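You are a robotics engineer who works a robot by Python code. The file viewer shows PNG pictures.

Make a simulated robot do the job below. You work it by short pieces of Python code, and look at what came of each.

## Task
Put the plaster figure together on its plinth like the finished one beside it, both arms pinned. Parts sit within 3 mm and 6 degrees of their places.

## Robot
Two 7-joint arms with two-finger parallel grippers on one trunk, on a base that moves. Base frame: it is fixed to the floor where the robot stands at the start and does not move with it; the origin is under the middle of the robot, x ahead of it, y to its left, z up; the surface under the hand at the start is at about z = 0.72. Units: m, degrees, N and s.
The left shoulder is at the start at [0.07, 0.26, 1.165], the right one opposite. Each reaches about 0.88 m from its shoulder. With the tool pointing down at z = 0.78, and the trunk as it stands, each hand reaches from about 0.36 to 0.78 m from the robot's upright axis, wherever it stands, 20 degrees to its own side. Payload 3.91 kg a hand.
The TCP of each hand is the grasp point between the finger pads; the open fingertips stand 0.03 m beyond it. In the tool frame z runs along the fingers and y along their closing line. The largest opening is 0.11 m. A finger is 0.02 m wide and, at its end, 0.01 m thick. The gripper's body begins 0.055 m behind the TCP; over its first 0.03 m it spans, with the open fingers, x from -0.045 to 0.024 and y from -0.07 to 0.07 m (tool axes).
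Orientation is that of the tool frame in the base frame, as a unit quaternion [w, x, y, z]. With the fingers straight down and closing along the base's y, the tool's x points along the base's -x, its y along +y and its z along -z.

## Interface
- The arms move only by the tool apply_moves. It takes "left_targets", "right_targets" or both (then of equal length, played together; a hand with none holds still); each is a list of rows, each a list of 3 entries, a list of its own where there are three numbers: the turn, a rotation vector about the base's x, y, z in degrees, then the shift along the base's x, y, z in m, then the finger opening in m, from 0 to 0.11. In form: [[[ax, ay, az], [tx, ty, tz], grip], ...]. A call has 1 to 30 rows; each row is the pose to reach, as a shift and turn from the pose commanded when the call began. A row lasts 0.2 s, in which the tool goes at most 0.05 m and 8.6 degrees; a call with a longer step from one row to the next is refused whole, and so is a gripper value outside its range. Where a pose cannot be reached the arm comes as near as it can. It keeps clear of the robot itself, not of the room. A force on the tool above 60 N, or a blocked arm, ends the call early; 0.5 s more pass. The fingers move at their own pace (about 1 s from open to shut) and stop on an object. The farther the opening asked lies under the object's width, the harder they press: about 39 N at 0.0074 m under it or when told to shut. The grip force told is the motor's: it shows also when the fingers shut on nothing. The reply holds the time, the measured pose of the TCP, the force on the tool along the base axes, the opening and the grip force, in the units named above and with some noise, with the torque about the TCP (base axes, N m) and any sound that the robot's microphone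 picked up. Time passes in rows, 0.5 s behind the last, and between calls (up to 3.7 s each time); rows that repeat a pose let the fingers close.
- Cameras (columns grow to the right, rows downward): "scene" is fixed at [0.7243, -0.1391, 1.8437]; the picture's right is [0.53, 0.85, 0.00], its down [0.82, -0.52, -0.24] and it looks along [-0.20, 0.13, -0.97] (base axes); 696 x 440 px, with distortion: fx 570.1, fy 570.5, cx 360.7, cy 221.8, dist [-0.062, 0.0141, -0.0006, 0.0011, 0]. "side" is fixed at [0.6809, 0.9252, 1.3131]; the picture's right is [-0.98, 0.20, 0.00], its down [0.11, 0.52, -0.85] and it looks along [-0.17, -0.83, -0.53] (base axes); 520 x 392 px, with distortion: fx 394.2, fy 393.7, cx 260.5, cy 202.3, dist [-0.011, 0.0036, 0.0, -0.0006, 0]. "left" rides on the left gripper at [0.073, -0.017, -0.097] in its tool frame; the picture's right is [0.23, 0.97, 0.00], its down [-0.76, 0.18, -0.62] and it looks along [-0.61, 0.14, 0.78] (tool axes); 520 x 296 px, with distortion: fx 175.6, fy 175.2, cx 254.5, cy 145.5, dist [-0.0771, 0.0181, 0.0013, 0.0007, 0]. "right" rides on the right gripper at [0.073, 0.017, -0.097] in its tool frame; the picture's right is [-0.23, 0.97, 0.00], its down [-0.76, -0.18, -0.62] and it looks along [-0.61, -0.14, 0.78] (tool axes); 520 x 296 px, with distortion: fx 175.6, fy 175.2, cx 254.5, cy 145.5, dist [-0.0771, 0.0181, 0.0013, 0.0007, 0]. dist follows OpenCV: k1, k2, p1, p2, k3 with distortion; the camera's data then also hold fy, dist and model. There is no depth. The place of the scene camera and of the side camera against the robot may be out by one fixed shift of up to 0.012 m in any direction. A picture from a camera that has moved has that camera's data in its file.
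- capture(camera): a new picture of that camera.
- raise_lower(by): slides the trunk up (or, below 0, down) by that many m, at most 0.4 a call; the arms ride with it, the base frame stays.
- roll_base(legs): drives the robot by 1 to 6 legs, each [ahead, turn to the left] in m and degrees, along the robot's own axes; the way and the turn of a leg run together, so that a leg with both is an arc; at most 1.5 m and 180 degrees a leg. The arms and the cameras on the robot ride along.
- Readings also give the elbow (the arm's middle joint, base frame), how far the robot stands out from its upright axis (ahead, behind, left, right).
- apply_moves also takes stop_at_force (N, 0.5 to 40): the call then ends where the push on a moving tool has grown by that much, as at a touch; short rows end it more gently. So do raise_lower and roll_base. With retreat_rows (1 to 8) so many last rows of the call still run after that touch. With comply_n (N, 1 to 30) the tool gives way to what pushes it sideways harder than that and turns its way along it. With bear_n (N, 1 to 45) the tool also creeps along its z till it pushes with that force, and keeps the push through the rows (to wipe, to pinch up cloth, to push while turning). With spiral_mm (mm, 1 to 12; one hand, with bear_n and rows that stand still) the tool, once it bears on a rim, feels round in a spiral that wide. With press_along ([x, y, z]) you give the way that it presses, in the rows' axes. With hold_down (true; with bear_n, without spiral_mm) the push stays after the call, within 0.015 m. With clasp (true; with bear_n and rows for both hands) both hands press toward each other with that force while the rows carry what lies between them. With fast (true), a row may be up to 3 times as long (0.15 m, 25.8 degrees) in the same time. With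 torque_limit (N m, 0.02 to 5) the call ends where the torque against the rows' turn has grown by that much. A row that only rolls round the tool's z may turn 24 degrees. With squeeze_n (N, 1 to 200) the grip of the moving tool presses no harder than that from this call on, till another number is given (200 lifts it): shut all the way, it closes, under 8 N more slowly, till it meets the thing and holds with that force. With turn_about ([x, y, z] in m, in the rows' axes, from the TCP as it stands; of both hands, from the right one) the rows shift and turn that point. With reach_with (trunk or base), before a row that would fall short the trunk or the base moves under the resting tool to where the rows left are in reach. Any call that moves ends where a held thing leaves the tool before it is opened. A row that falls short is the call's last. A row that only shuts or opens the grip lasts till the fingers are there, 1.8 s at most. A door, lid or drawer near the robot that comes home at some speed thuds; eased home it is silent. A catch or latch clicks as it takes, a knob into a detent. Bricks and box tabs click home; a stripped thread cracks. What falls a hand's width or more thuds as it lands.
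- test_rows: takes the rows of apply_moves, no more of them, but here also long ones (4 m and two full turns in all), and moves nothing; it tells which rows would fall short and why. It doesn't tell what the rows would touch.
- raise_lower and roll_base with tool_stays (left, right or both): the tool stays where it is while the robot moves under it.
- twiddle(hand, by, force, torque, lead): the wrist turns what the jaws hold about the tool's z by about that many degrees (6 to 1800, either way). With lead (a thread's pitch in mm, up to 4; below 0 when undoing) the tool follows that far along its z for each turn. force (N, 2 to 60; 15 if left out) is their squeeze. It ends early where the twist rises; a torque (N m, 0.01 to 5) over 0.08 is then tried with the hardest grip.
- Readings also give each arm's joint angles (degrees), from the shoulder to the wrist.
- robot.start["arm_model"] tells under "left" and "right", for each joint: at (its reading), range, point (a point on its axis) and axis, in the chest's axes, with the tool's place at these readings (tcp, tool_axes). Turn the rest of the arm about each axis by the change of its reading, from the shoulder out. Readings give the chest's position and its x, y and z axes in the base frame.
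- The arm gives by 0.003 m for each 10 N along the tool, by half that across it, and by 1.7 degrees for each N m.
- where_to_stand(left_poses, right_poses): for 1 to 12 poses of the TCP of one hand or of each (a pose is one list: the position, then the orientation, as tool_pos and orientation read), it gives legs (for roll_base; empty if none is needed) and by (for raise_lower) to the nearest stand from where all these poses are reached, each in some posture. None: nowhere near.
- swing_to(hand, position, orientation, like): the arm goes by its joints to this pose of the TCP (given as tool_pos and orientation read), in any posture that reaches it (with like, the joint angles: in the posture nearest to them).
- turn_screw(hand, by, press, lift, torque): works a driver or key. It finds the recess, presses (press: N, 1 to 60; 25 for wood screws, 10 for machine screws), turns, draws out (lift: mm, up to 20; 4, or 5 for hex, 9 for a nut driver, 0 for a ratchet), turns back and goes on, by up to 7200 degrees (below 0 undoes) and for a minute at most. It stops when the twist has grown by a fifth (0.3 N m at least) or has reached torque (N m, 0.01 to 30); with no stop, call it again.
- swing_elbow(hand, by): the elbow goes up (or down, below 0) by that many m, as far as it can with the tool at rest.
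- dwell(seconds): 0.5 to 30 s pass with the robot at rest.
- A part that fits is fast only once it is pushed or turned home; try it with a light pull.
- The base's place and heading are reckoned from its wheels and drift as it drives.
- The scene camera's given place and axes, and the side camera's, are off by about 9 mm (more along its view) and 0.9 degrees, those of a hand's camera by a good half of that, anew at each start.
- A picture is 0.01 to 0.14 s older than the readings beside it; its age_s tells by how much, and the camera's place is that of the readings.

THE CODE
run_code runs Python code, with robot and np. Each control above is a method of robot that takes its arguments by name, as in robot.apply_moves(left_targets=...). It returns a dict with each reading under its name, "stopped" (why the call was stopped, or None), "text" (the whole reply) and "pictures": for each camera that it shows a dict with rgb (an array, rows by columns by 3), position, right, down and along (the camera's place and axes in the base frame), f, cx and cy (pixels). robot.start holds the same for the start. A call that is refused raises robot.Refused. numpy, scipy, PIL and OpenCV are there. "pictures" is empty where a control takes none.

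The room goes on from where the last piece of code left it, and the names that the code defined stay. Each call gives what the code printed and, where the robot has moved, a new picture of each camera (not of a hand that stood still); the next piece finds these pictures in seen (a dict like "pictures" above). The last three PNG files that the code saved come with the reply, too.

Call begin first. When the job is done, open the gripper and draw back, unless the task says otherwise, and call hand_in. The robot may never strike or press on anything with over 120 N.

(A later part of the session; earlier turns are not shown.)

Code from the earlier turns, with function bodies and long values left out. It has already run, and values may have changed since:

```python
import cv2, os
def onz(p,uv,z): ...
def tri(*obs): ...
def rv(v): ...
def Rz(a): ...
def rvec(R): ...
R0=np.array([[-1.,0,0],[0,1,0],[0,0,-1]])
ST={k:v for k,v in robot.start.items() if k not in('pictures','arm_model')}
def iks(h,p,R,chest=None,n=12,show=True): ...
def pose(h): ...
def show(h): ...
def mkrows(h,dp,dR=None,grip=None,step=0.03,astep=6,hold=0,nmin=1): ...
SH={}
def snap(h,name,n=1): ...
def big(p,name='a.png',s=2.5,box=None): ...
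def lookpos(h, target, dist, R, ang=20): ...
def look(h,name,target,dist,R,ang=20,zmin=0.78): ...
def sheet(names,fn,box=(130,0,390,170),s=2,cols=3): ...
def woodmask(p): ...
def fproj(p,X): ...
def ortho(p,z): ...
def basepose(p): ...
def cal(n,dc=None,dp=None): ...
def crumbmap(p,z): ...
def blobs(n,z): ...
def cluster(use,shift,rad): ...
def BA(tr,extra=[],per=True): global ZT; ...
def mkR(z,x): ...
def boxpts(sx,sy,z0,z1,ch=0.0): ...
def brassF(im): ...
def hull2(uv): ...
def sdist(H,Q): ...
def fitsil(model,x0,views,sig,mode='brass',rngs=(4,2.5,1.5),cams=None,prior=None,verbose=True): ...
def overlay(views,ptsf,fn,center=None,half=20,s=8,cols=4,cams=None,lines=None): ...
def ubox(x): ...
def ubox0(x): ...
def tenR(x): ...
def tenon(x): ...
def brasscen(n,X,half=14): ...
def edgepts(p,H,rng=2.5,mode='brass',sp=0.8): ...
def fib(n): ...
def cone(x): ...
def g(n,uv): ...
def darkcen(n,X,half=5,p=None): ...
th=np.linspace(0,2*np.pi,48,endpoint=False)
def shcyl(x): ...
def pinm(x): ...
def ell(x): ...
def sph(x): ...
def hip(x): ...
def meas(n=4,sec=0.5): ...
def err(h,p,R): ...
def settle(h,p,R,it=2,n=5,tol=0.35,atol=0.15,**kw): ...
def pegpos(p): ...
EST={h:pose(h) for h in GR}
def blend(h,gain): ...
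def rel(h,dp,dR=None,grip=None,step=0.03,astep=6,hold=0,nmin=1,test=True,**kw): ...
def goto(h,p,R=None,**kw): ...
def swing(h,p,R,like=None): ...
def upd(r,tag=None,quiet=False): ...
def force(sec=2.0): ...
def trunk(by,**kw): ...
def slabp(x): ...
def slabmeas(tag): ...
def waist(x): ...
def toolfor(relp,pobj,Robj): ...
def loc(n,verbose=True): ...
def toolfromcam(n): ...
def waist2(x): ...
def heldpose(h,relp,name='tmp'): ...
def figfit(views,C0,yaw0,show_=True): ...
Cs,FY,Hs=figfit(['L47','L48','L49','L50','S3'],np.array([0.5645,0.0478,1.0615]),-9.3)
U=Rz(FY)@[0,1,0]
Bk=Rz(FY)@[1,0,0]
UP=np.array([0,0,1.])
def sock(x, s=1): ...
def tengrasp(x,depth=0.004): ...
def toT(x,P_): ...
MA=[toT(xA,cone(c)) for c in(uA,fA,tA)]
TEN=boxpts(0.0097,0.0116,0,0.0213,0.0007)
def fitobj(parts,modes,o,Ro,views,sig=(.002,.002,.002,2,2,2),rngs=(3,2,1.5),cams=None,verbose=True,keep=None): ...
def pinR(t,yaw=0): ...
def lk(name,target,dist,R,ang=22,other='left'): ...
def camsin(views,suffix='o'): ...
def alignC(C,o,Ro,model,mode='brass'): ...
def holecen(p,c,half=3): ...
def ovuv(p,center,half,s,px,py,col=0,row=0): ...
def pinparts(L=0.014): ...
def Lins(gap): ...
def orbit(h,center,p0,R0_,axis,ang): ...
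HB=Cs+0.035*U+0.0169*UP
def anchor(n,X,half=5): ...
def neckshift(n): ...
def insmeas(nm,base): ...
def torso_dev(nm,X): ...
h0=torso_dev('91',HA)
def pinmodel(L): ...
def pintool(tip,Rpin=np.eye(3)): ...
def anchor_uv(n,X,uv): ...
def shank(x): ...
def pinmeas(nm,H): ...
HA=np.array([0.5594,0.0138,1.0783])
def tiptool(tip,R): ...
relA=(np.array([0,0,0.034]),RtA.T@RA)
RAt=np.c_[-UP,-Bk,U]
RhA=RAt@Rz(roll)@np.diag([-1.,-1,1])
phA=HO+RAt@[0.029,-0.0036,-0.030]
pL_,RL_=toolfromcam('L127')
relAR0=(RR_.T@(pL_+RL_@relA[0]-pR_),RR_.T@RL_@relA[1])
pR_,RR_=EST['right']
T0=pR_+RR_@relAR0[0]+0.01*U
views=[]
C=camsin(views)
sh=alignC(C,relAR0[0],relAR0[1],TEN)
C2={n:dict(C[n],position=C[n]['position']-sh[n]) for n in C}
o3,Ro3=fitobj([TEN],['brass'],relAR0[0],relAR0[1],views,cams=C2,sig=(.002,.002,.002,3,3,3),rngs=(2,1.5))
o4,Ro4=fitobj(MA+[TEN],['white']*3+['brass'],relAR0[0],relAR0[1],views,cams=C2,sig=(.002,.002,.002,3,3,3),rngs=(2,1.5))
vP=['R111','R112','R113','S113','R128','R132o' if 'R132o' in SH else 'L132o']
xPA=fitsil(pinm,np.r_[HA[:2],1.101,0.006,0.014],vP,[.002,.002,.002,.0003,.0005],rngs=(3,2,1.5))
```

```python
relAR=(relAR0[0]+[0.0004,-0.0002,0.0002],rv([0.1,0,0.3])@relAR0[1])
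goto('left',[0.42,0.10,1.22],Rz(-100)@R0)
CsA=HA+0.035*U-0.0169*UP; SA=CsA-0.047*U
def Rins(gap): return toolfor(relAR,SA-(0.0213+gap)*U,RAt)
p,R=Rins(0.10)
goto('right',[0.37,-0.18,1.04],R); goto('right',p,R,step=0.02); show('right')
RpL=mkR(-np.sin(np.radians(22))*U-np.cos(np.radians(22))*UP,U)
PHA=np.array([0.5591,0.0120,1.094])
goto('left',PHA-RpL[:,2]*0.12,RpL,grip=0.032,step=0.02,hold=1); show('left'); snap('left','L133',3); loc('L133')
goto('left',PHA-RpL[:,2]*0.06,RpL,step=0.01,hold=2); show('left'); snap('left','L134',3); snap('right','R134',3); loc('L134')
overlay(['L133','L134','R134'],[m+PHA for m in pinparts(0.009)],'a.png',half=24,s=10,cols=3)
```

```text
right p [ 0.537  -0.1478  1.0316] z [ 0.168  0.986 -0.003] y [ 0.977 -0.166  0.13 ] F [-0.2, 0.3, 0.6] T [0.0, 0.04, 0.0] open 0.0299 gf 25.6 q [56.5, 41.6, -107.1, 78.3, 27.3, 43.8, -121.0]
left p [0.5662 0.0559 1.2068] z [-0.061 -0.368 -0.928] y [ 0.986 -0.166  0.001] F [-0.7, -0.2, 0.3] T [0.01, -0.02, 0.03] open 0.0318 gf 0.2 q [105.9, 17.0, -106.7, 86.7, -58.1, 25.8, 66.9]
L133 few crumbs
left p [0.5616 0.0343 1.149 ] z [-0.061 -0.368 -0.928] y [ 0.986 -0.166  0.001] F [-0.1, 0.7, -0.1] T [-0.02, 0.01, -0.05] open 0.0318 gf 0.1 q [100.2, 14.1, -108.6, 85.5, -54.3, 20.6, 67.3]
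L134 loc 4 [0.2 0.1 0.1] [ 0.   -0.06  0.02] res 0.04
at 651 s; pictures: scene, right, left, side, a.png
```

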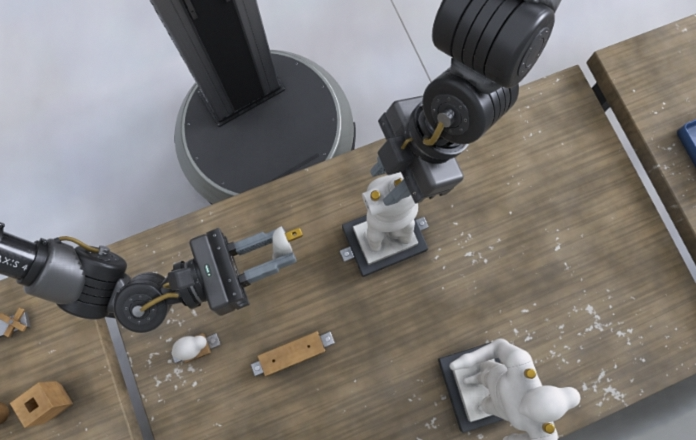

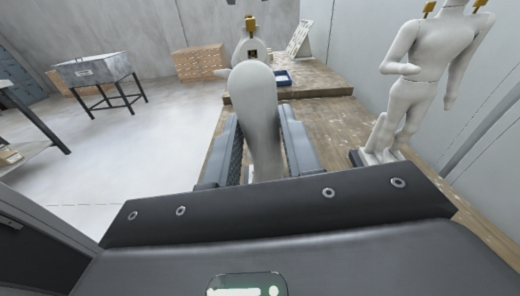

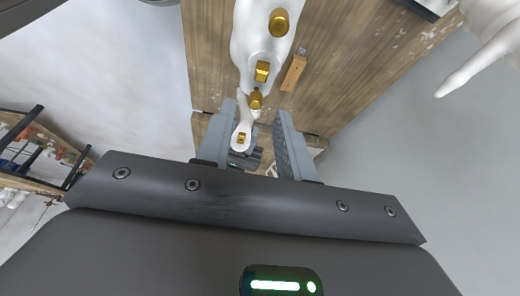

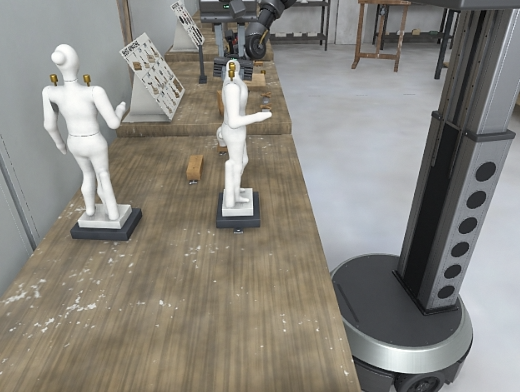

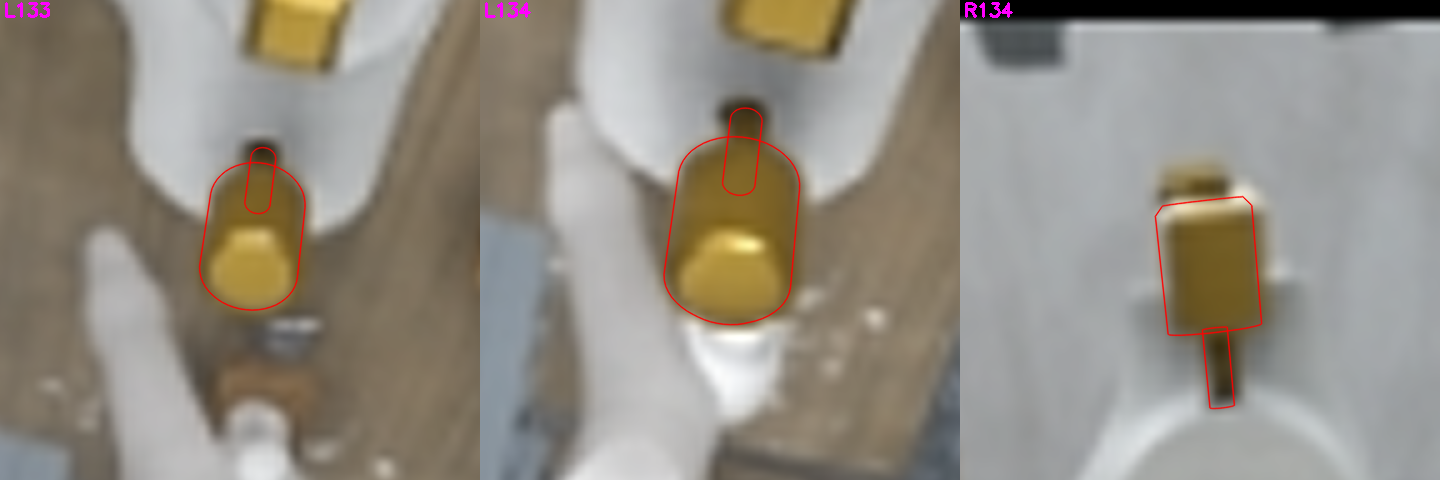

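```python
goto('left',PHA-RpL[:,2]*0.0222,RpL,step=0.003,grip=0.026,stop_at_force=3); show('left'); snap('left','L135',3); snap('right','R135',3)
rel('left',[0,0,0],grip=0.0,hold=6,squeeze_n=25,test=False); show('left'); F=force(1.5); print(F); snap('left','L136',3); snap('right','R136',3)
GPL=toolfromcam('L136')
for s in(0.008,0.012,0.02):
    r=rel('left',s*UP,step=0.001,stop_at_force=3,test=False); print(force(1)['left'])
    if r['stopped']: break
show('left'); snap('left','L137',3); snap('right','R137',3)
sheet(['L135','L136','L137'],'a.png',box=(215,50,295,150),s=6,cols=3); sheet(['R135','R136','R137'],'b.png',box=(220,0,280,70),s=8,cols=3)
```

```text
left p [0.5597 0.0202 1.1138] z [-0.057 -0.369 -0.928] y [ 0.988 -0.156  0.002] F [0.7, -0.7, 0.6] T [0.01, 0.01, 0.0] open 0.0256 gf 0.0 q [96.3, 12.0, -109.1, 83.5, -52.7, 17.6, 67.1]
left p [0.56   0.0187 1.1149] z [-0.062 -0.372 -0.926] y [ 0.987 -0.16  -0.002] F [-0.8, -1.9, 3.3] T [-0.07, 0.09, 0.0] open 0.0111 gf 23.3 q [96.3, 12.1, -109.0, 83.4, -52.6, 17.8, 67.0]
{'left': array([-1.54, -1.18,  2.63]), 'right': array([-0.2 , -0.05, -0.05])}
[ 0.02 -1.17 -0.21]
[-0.11 -1.14 -0.21]
[-0.12  0.28 -0.23]
left p [0.5613 0.0207 1.1542] z [-0.06  -0.371 -0.927] y [ 0.987 -0.158 -0.001] F [-0.3, -0.8, 0.7] T [-0.03, -0.03, 0.01] open 0.0111 gf 23.3 q [100.7, 12.6, -108.2, 85.1, -54.1, 20.8, 69.1]
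at 669 s; pictures: scene, left, side, a.png, b.png
```

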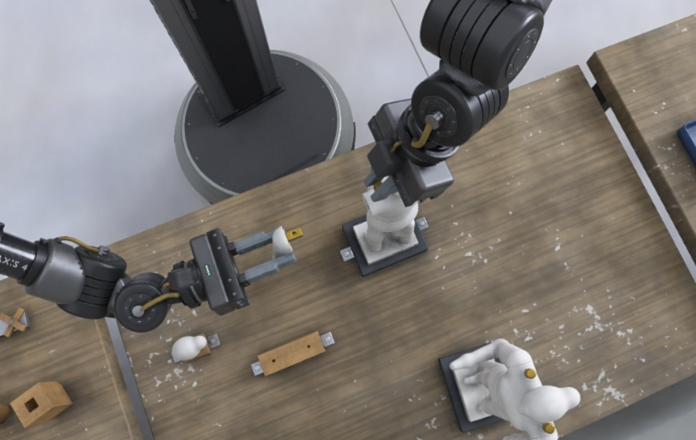

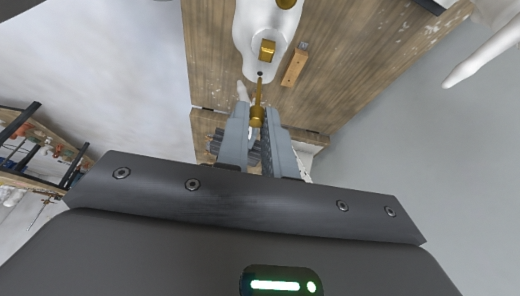

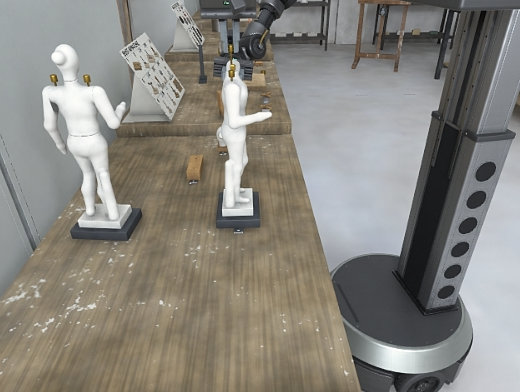

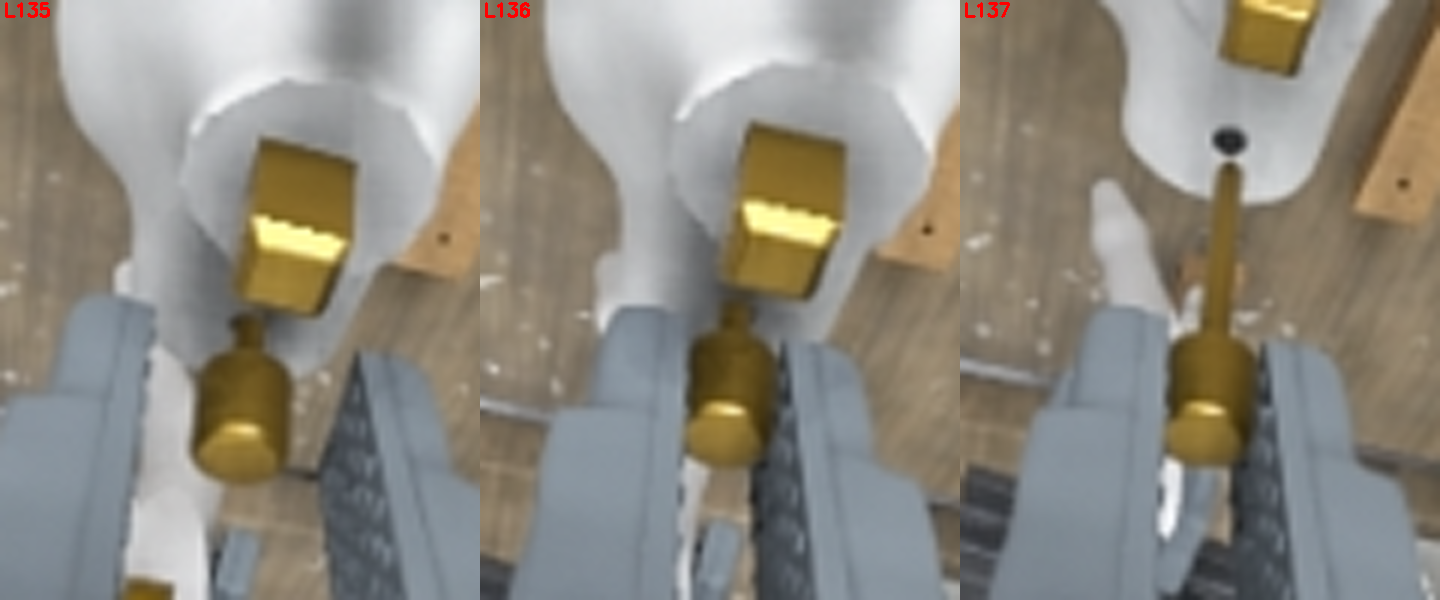

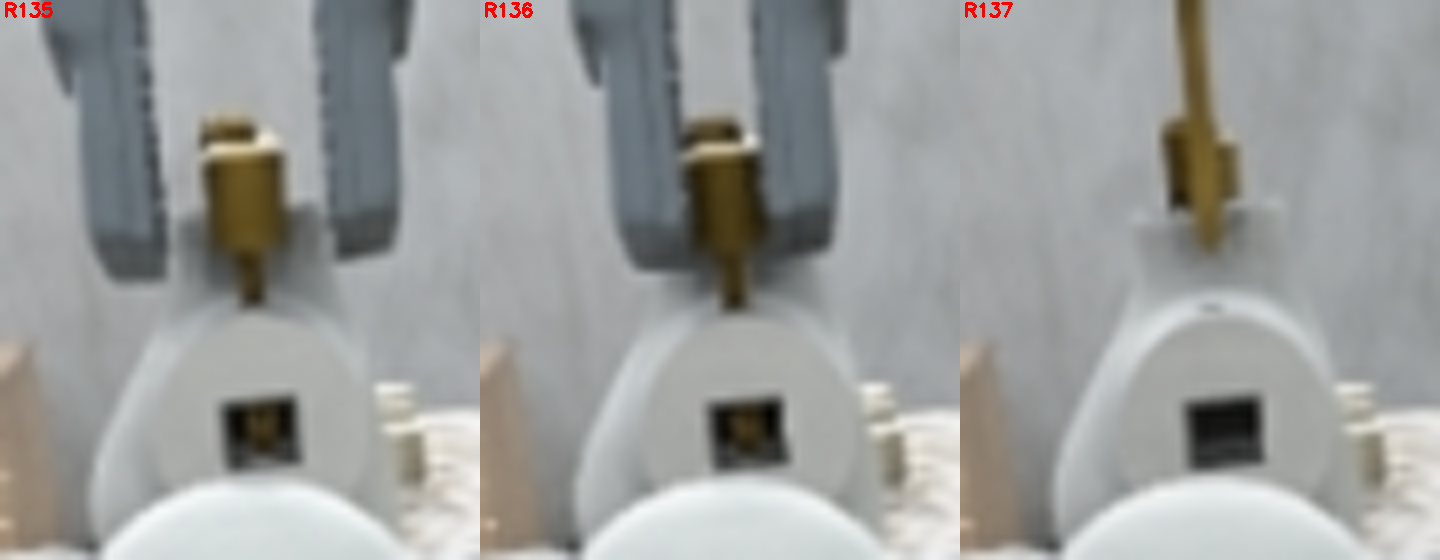

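```python
loc('L137')
big('L137','b.png',14,(240,60,280,100)); big('R137','c.png',14,(235,15,270,65))
cenA=SA-0.02*U; pvA=SA+[0,0,0.135]-0.01*U
RvL=mkR(-np.sin(np.radians(18))*U-np.cos(np.radians(18))*UP,U)
goto('left',pvA+0.03*U,RvL,step=0.012,hold=1); snap('left','L138',3); loc('L138')
p,R=Rins(0.05); goto('right',p,R,step=0.01,hold=2); snap('right','R138',3)
p,R=Rins(0.012); goto('right',p,R,step=0.008,hold=2,stop_at_force=3); show('right')
vv=[]
for nm,ang in(('139',0),('140',-20),('141',-36),('142',14)):
    p,R=orbit('left',cenA,pvA,RvL,U,ang)
    try: goto('left',p,R,step=0.02,astep=4,hold=2)
    except RuntimeError as e: print(nm,e); continue
    show('left'); snap('right','R'+nm,3); snap('left','L'+nm,3); vv.append(nm); loc('L'+nm)
overlay(['L'+n for n in vv],[np.array([HA]),TEN@RAt.T+SA-0.0333*U],'a.png',center=SA-0.01*U,half=32,s=6,cols=4)
```

```text
L137 loc 4 [0.1 0.1 0. ] [ 0.02 -0.03  0.02] res 0.05
L138 loc 3 [0.2 0.1 0.1] [ 0.01 -0.06  0.02] res 0.08
right p [ 0.5516 -0.0595  1.0316] z [ 0.17   0.985 -0.003] y [ 0.977 -0.168  0.132] F [-0.4, 0.1, 0.0] T [-0.03, 0.02, 0.0] open 0.0299 gf 25.7 q [57.8, 31.7, -108.2, 76.3, 27.1, 35.7, -120.6]
left p [ 0.5564 -0.0078  1.1974] z [-0.051 -0.304 -0.951] y [ 0.986 -0.165  0.   ] F [0.5, -0.2, -0.3] T [-0.02, -0.02, -0.01] open 0.0111 gf 23.8 q [105.6, 6.8, -106.3, 82.6, -59.9, 23.6, 72.3]
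L139 loc 3 [0.3 0.5 0.1] [ 0.13 -0.08  0.07] res 0.09
left p [ 0.5105 -0.0005  1.1885] z [ 0.272 -0.356 -0.894] y [ 0.928 -0.148  0.341] F [-0.5, 0.2, 0.5] T [-0.03, 0.02, -0.02] open 0.0111 gf 24.0 q [106.4, 13.8, -105.5, 111.3, -54.5, -8.0, 84.9]
L140 few crumbs
left p [0.4759 0.0054 1.1712] z [ 0.5   -0.392 -0.772] y [ 0.801 -0.13   0.585] F [-0.1, -1.0, 0.1] T [0.01, 0.03, 0.01] open 0.0111 gf 23.8 q [105.1, 11.6, -109.6, 126.6, -56.3, -35.6, 94.2]
L141 few crumbs
left p [ 0.5892 -0.0127  1.1922] z [-0.272 -0.27  -0.924] y [ 0.959 -0.16  -0.235] F [-0.2, -0.3, -0.5] T [-0.01, 0.03, -0.01] open 0.0111 gf 23.6 q [104.9, -6.7, -119.9, 52.0, -64.8, 52.6, 58.0]
L142 loc 7 [ 0.   0.2 -0. ] [0.04 0.   0.02] res 0.09
at 682 s; pictures: scene, right, left, side, b.png, c.png, a.png
```

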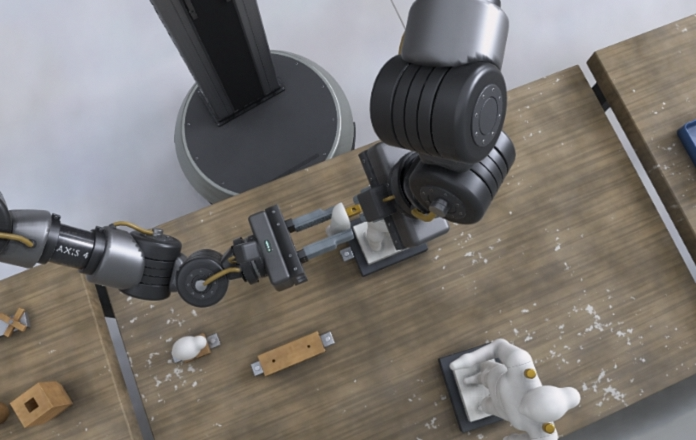

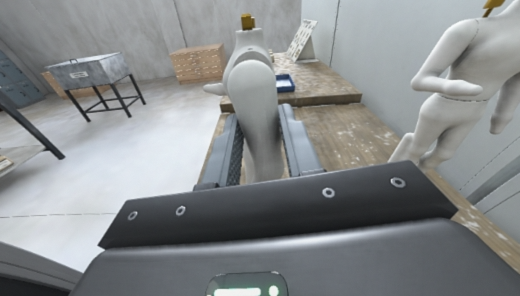

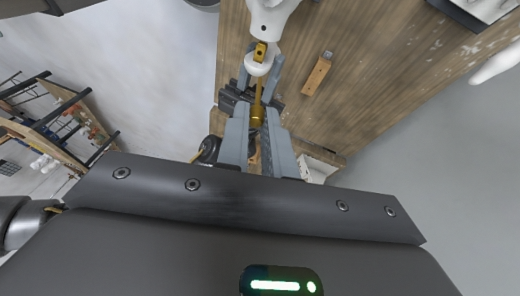

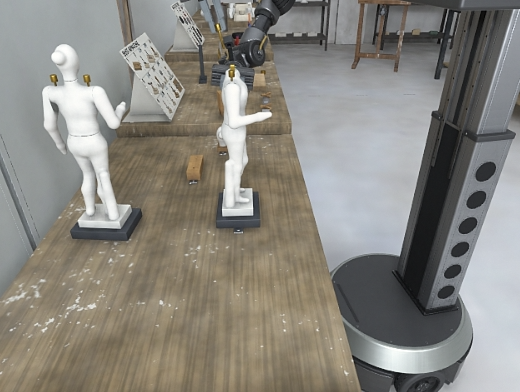

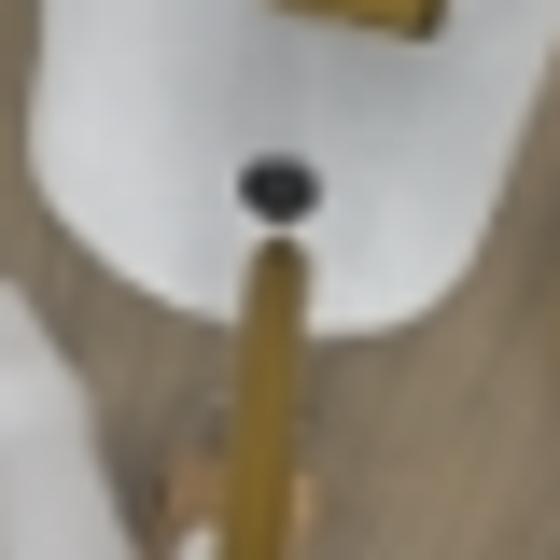

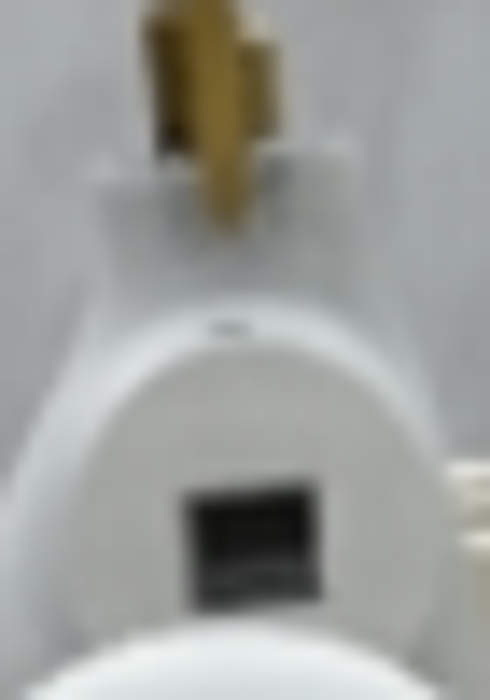

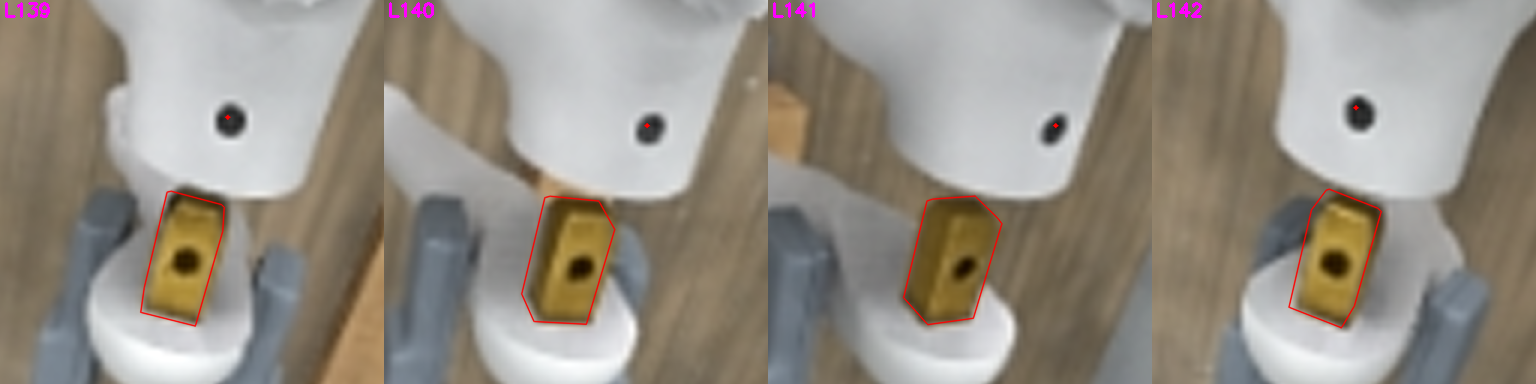

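```python
def shiftpx(a,b,box):
    A=cv2.cvtColor(SH[a]['rgb'],cv2.COLOR_RGB2GRAY).astype(np.float32); B=cv2.cvtColor(SH[b]['rgb'],cv2.COLOR_RGB2GRAY).astype(np.float32)
    x0,y0,x1,y1=box; W=np.array([[1,0,x0],[0,1,y0]],np.float32)
    cc,W=cv2.findTransformECC(A[y0:y1,x0:x1].copy(),B,W,cv2.MOTION_TRANSLATION,(3,100,1e-5),None,3); return np.array([W[0,2]-x0,W[1,2]-y0])
def pxshift_to_move(n,duv,X):
    # hand shift (Bk,UP) that makes fixed point X move by duv
    p=cal(n); J=np.c_[fproj(p,X-0.001*Bk)-fproj(p,X),fproj(p,X-0.001*UP)-fproj(p,X)]; return np.linalg.solve(J,duv)*0.001
NK=CsA+0.03*UP-0.01*U
mv={nm:pxshift_to_move('R142',shiftpx('R142','R'+nm,(234,12,266,48)),NK) for nm in vv}; print({k:np.round(v*1000,2) for k,v in mv.items()})
C={}
for nm in vv:
    q=anchor('L'+nm,HA); q['position']=q['position']-mv[nm][0]*Bk-mv[nm][1]*UP; C['L'+nm]=q
o,Ro=fitobj([TEN],['brass'],SA-0.0333*U,RAt,list(C),cams=C,sig=(.002,.002,.002,.3,.3,.3),rngs=(2.5,1.5))
d=o-SA; print('tenon base',np.array([d@Bk,d@U,d@UP])*1000)
o5,Ro5=fitobj([TEN],['brass'],o,RAt,list(C),cams=C,sig=(.002,.002,.002,3,3,3),rngs=(2,1.5))
Xh,res=tri(*[(C[n],holecen(C[n],fproj(C[n],o+0.012*U+0.0048*UP))) for n in C]); d=Xh-SA; print('hole',np.array([d@Bk,d@U,d@UP])*1000,res)
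tp,tR=toolfromcam('R142'); print('rot by reading',rvec(tR@relAR[1]@RAt.T))
def sockA(x): return np.array([SA+(x[0]+a*0.0063)*Bk+(x[1]+b*0.0053)*UP for a in(-1,1) for b in(-1,1)])
so=fitsil(sockA,[0,0],['R137'],[.003,.003],mode='dark',rngs=(2.5,1.5),verbose=False); print('socket seen at',so*1000)
# heading
Cc={n:anchor(n,HA) for n in('L137','L138','L139','L140','L142')}
def shA(x): return (np.r_[np.c_[np.cos(th)*x[1],np.full(48,-0.012),np.sin(th)*x[1]],np.c_[np.cos(th)*x[1],np.full(48,0.012),np.sin(th)*x[1]]]+[0,x[2],-0.0169])@Rz(x[0]).T+HA
xx=fitsil(shA,[FY,0.0175,0],list(Cc),[3,.0005,.001],mode='white',cams=Cc,rngs=(2,1.5))
xn=fitsil(ubox,np.r_[(CsA-0.002*Bk)[:2],FY,0.0099,0.0099,1.091,1.1037],['L137','L138'],[.002,.002,3,1e-4,1e-4,3e-4,3e-4],cams=Cc,rngs=(2.5,1.5)); d=np.r_[xn[:2],0]-HA; print('neck',d@Bk,d@U)
```

```text
{'139': array([-0.18, -0.07]), '140': array([ 0.24, -0.09]), '141': array([-0.21, -0.04]), '142': array([-0.01, -0.02])}
dpos [ 0.32  0.08 -0.5 ] drot [-0.02 -0.   -0.04] res 0.23 {('L139', 0): 59, ('L140', 0): 50, ('L141', 0): 70, ('L142', 0): 49}
tenon base [  0.3058 -33.1638  -0.5005]
dpos [-0.13  0.04  0.13] drot [-0.84  0.01 -0.87] res 0.23 {('L139', 0): 58, ('L140', 0): 51, ('L141', 0): 69, ('L142', 0): 52}
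hole [  0.1681 -20.6015   4.5875] [0.0004, 0.0002, 0.0003, 0.0001]
rot by reading [ 0.1097 -0.1005 -0.0796]
socket seen at [ 0.8043 -0.8296]
fit [-9.1964  0.0175  0.0001] rms 0.17 {'L137': 94, 'L138': 84, 'L139': 84, 'L140': 91, 'L142': 98}
fit [ 0.5629  0.0488 -8.3007  0.0099  0.0099  1.0909  1.1038] rms 0.13 {'L137': 75, 'L138': 58}
neck -0.0022293778128383663 0.035066934697636304
at 682 s; pictures: none, as the robot has not moved
```

```python
p,R=orbit('left',cenA,SA+[0,0,0.135]-0.02*U,mkR(-np.sin(np.radians(15))*U-np.cos(np.radians(15))*UP,U),U,-10); goto('left',p,R,step=0.02,astep=4,hold=2); show('left')
def insA(nm,base,zoff):
    snap('left','L'+nm,3); snap('right','R'+nm,2); q=anchor('L'+nm,HA); X0_=SA-(base-0.012)*U+(zoff+0.0048)*UP
    uv=holecen(q,fproj(q,X0_)); X=onz(q,uv,X0_[2])-SA; print(nm,'tenon (Bk,U)',np.round([X@Bk*1000,X@U*1000-12],2),'z read',pose('right')[0][2]); return np.array([X@Bk,X@U-0.012])
l=insA('143',0.033,-0.00035); m=pxshift_to_move('R142',shiftpx('R142','R143',(234,12,266,48)),NK); print(m*1000)
rel('right',-l[0]*Bk+(0.00035-m[1])*UP+(-0.0243-l[1])*U,step=0.002,hold=2,test=False)
l=insA('144',0.0243,0); r0=darkcen('L144',HA); rem=-l[1]
first=-l[0]*Bk if abs(l[0])>0.0003 else 0*Bk
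for i in range(3):
    r=rel('right',0.0025*U+first,step=0.0005,test=False,stop_at_force=2.5); rem-=0.0025; first=0*Bk
    F=force(1.5)['right']; snap('left','L145',2); dr=darkcen('L145',HA)-r0
    print('rem',round(rem,4),'F',np.round([F@Bk,F@U,F[2]],2),'hole',np.round(dr,2))
    if r['stopped'] or abs(F@U)>0.9 or np.abs(dr).max()>0.9: break
snap('right','R145',2)
sheet(['L145','R145'],'a.png',box=(200,0,320,120),s=6,cols=2)
```

```text
left p [ 0.5305 -0.0129  1.1947] z [ 0.124 -0.285 -0.951] y [ 0.972 -0.156  0.174] F [0.1, -0.6, -0.4] T [-0.01, -0.04, 0.04] open 0.0111 gf 23.3 q [105.6, 8.6, -103.3, 96.5, -60.5, 7.0, 80.3]
143 tenon (Bk,U) [  0.11 -33.  ] z read 1.0316
[-0.1192  0.0591]
144 tenon (Bk,U) [  0.37 -24.51] z read 1.0314
rem 0.022 F [ 0.18 -0.04 -0.06] hole [ 0.03 -0.02]
rem 0.0195 F [-0.22  0.05 -0.13] hole [ 0.45 -0.92]
at 692 s; pictures: scene, right, left, side, a.png
```

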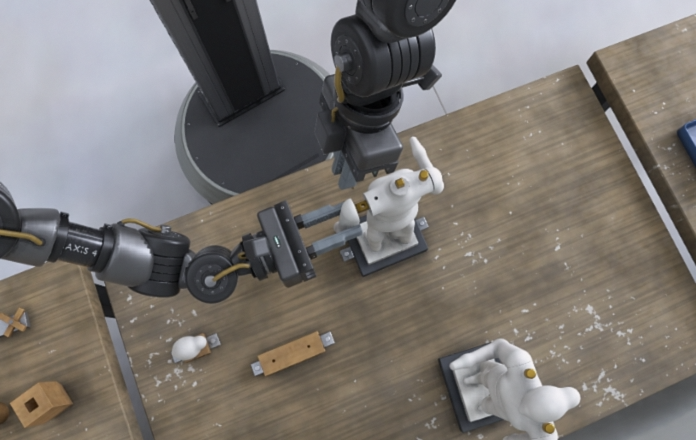

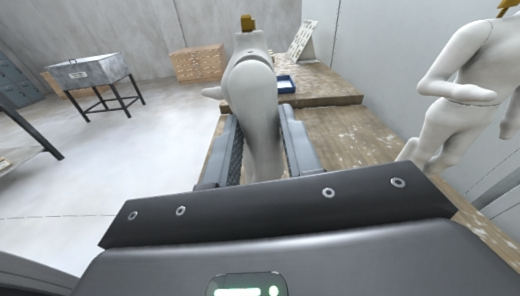

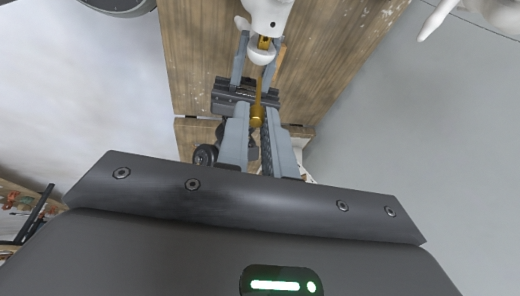

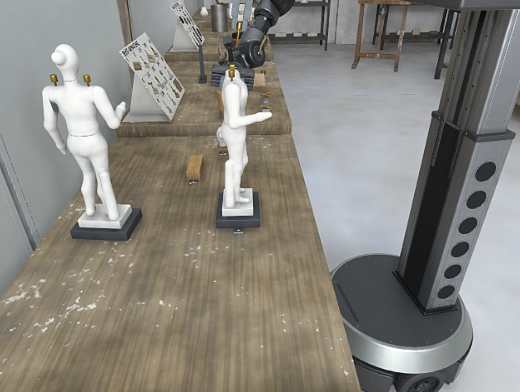

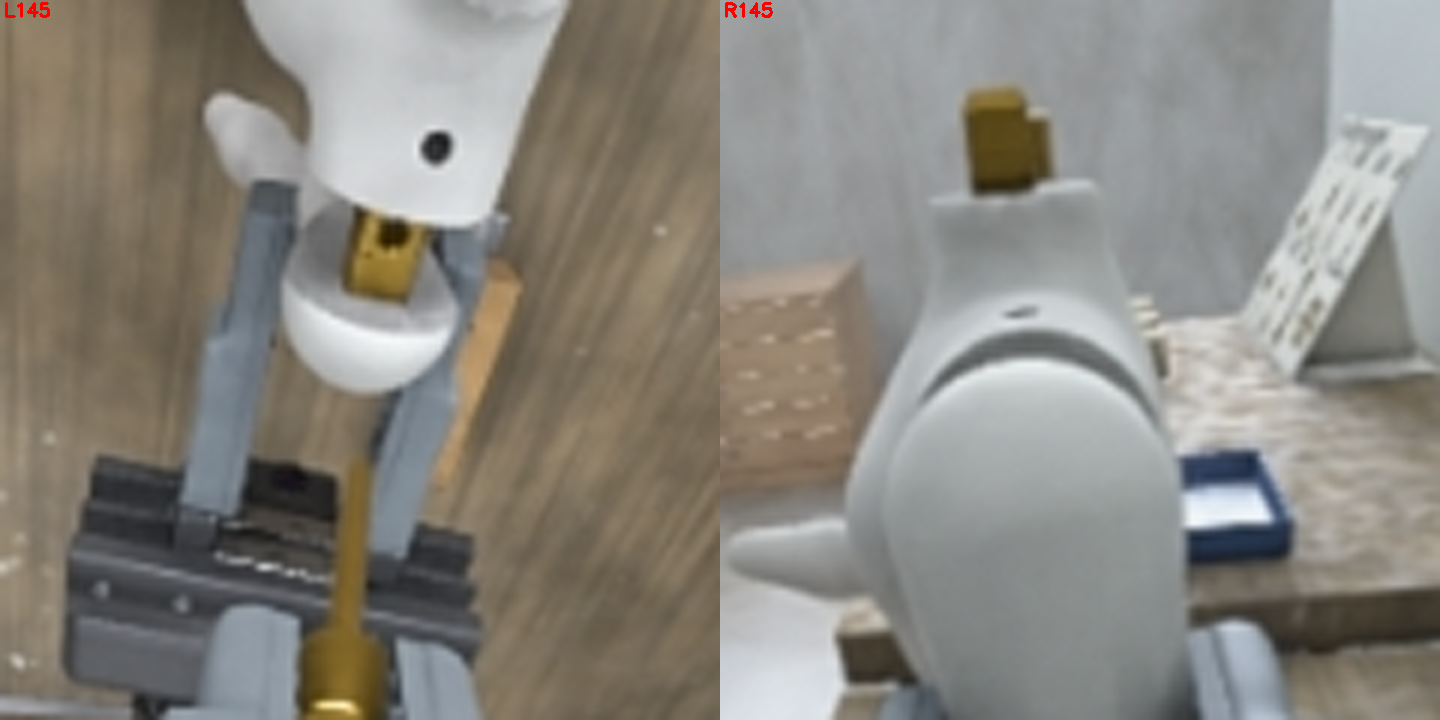

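```python
print('bg shift',shiftpx('L144','L145',(340,5,410,60)),shiftpx('L144','L145',(165,15,225,70)),'torso',shiftpx('L144','L145',(258,4,290,32)))
snap('scene','S145',3); snap('side','D145',3)
print('scene',shiftpx('S127','S145',(392,168,444,196)),'side',shiftpx('D124','D145',(222,80,250,110)), darkcen('S145',HA,4)-h0)
s0=darkcen('S145',HA,4); print(pose('left')[0],SH['L144']['tool'][0])
l=insA('145',0.0195,0)
```

```text
bg shift [-0.0172 -0.0036] [0.0219 0.0569] torso [ 0.4625 -0.8517]
scene [ 0.7197 -0.374 ] side [0.0023 1.075 ] [0.7491 0.4661]
[ 0.5306 -0.0129  1.1947] [ 0.5307 -0.0129  1.1946]
145 tenon (Bk,U) [ -0.03 -19.66] z read 1.0326
at 692 s; pictures: none, as the robot has not moved
```

```python
for i in range(3):
    r=rel('right',0.001*U,step=0.00025,test=False,stop_at_force=2.5)
    F=force(2)['right']; snap('left','L146',2); snap('scene','S146',2); dr=darkcen('L146',HA)-r0
    print('F',np.round([F@Bk,F@U,F[2]],2),'T',ST['right_ft_torque'],'hole',np.round(dr,2),'scene',np.round(darkcen('S146',HA,4)-s0,2),pose('right')[0])
    if r['stopped'] or abs(F@U)>0.9 or np.abs(dr).max()>1.6: break
snap('right','R146',2); snap('side','D146',2)
sheet(['L146','R146'],'a.png',box=(200,0,320,120),s=6,cols=2)
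```

```text
F [ 0.02 -0.03  0.01] T [-0.07, 0.01, -0.01] hole [ 0.06 -1.44] scene [ 0.15 -0.67] [ 0.5538 -0.0463  1.0333]
F [-0.2  -0.01  0.15] T [-0.07, 0.04, 0.04] hole [ 0.38 -0.95] scene [0.06 0.  ] [ 0.5536 -0.0438  1.0322]
F [ 0.06 -0.09 -0.1 ] T [-0.09, 0.0, -0.01] hole [-0.02 -0.23] scene [-0.67  0.26] [ 0.5537 -0.0442  1.0319]
at 701 s; pictures: scene, side, a.png
```

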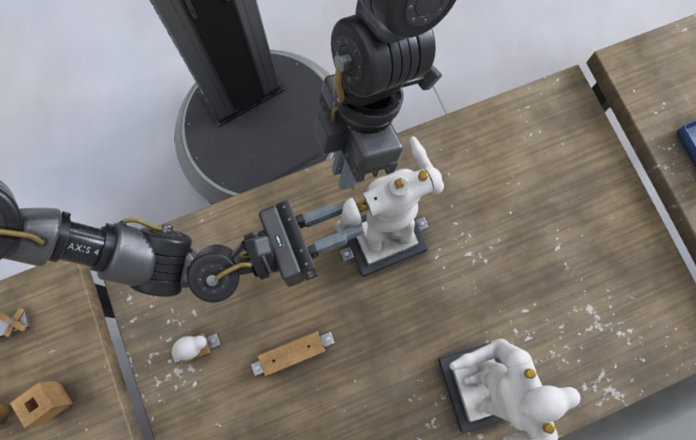

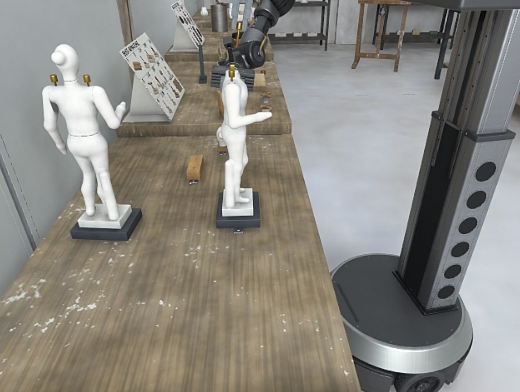

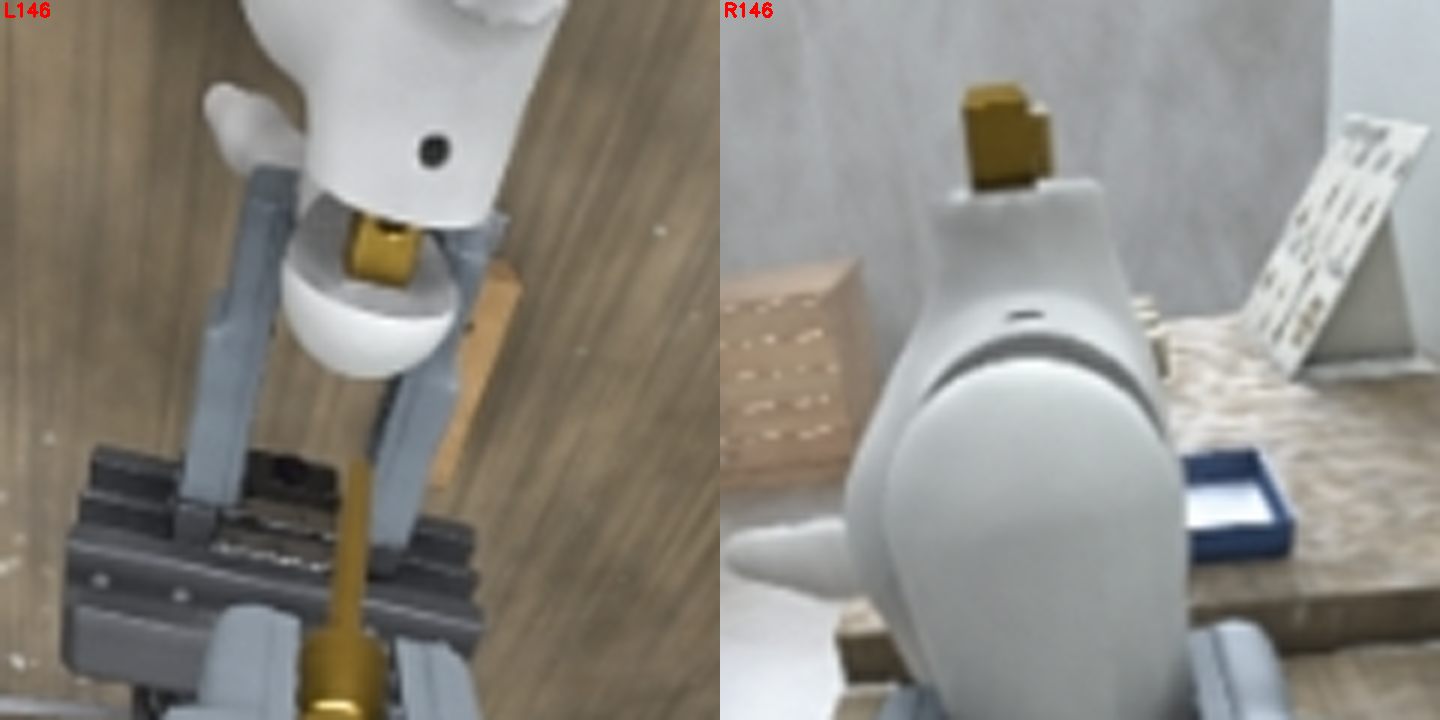

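```python
rem=0.0165
for i in range(7):
    r=rel('right',0.002*U-(0.0005*UP if i==0 else 0),step=0.0004,test=False,stop_at_force=2.5); rem-=0.002
    F=force(1.5)['right']; snap('left','L146',2); snap('scene','S146',2); dr=darkcen('L146',HA)-r0
    print('rem',round(rem,4),'F',np.round([F@Bk,F@U,F[2]],2),'hole',np.round(dr,2),'scene',np.round(darkcen('S146',HA,4)-s0,2),pose('right')[0])
    if r['stopped'] or abs(F@U)>0.9 or np.abs(dr).max()>1.8: break
snap('right','R146',2); snap('side','D146',2)
sheet(['L146','R146'],'a.png',box=(200,0,320,120),s=6,cols=2)
```

```text
rem 0.0145 F [ 0.02 -0.2   0.  ] hole [-0.09 -0.23] scene [-0.65  0.25] [ 0.5534 -0.0416  1.032 ]
rem 0.0125 F [-0.48  0.41  0.  ] hole [ 0.2  -0.38] scene [-0.45  0.25] [ 0.5553 -0.041   1.0324]
rem 0.0105 F [-0.04 -0.16  0.1 ] hole [ 0.   -0.44] scene [-0.59  0.16] [ 0.5531 -0.0377  1.0333]
rem 0.0085 F [ 0.33 -0.08  0.09] hole [-0.2  -0.51] scene [-0.6  -0.07] [ 0.5541 -0.0349  1.0314]
rem 0.0065 F [ 0.13 -0.29 -0.13] hole [-0.16 -0.16] scene [-0.74  0.23] [ 0.5547 -0.0338  1.0309]
rem 0.0045 F [ 0.24 -0.48 -0.04] hole [-0.13 -0.57] scene [-0.56  0.01] [ 0.5552 -0.0319  1.0312]
rem 0.0025 F [-0.32 -0.22  0.13] hole [ 0.12 -0.4 ] scene [-0.5   0.21] [ 0.5564 -0.0288  1.0323]
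at 721 s; pictures: scene, right, side, a.png
```

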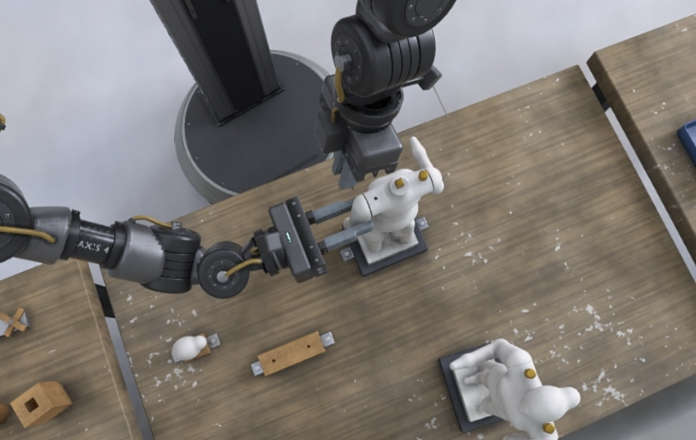

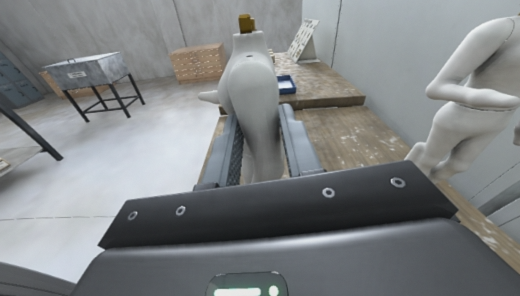

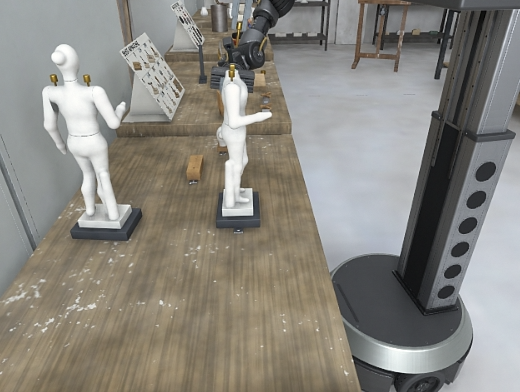

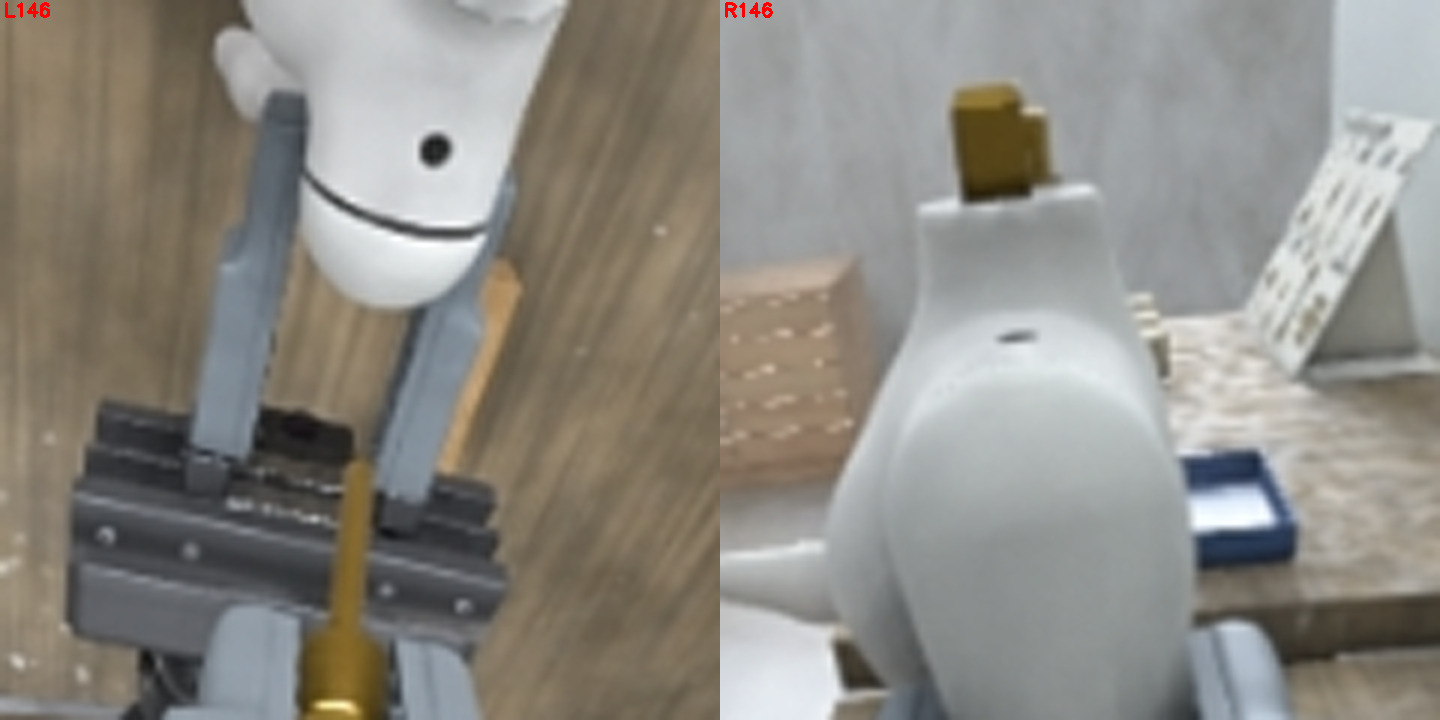

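```python
for i in range(6):
    r=rel('right',0.0006*U,step=0.0002,test=False); rem-=0.0006
    F=force(1.5)['right']; snap('left','L147',2); snap('scene','S147',2); dr=darkcen('L147',HA)-r0
    print('rem',round(rem,4),'F',np.round([F@Bk,F@U,F[2]],2),'hole',np.round(dr,2),'scene',np.round(darkcen('S147',HA,4)-s0,2),pose('right')[0])
    if F@U<-0.9 or dr[1]<-0.95: break
snap('right','R147',2)
sheet(['L147','R147'],'a.png',box=(200,0,320,120),s=6,cols=2)
```

```text
rem 0.0019 F [ 0.12 -0.02  0.09] hole [ 0.01 -0.02] scene [-0.72  0.32] [ 0.5559 -0.0284  1.0318]
rem 0.0013 F [-0.12 -0.19  0.13] hole [ 0.01 -0.47] scene [-0.48  0.18] [ 0.5566 -0.0287  1.0316]
rem 0.0007 F [-0.16  0.07  0.08] hole [ 0.02 -0.49] scene [-0.45  0.16] [ 0.5566 -0.0287  1.0316]
rem 0.0001 F [-0.25 -0.96 -0.04] hole [ 0.54 -0.87] scene [-0.13  0.18] [ 0.5562 -0.0265  1.0317]
at 730 s; pictures: scene, side, a.png
```

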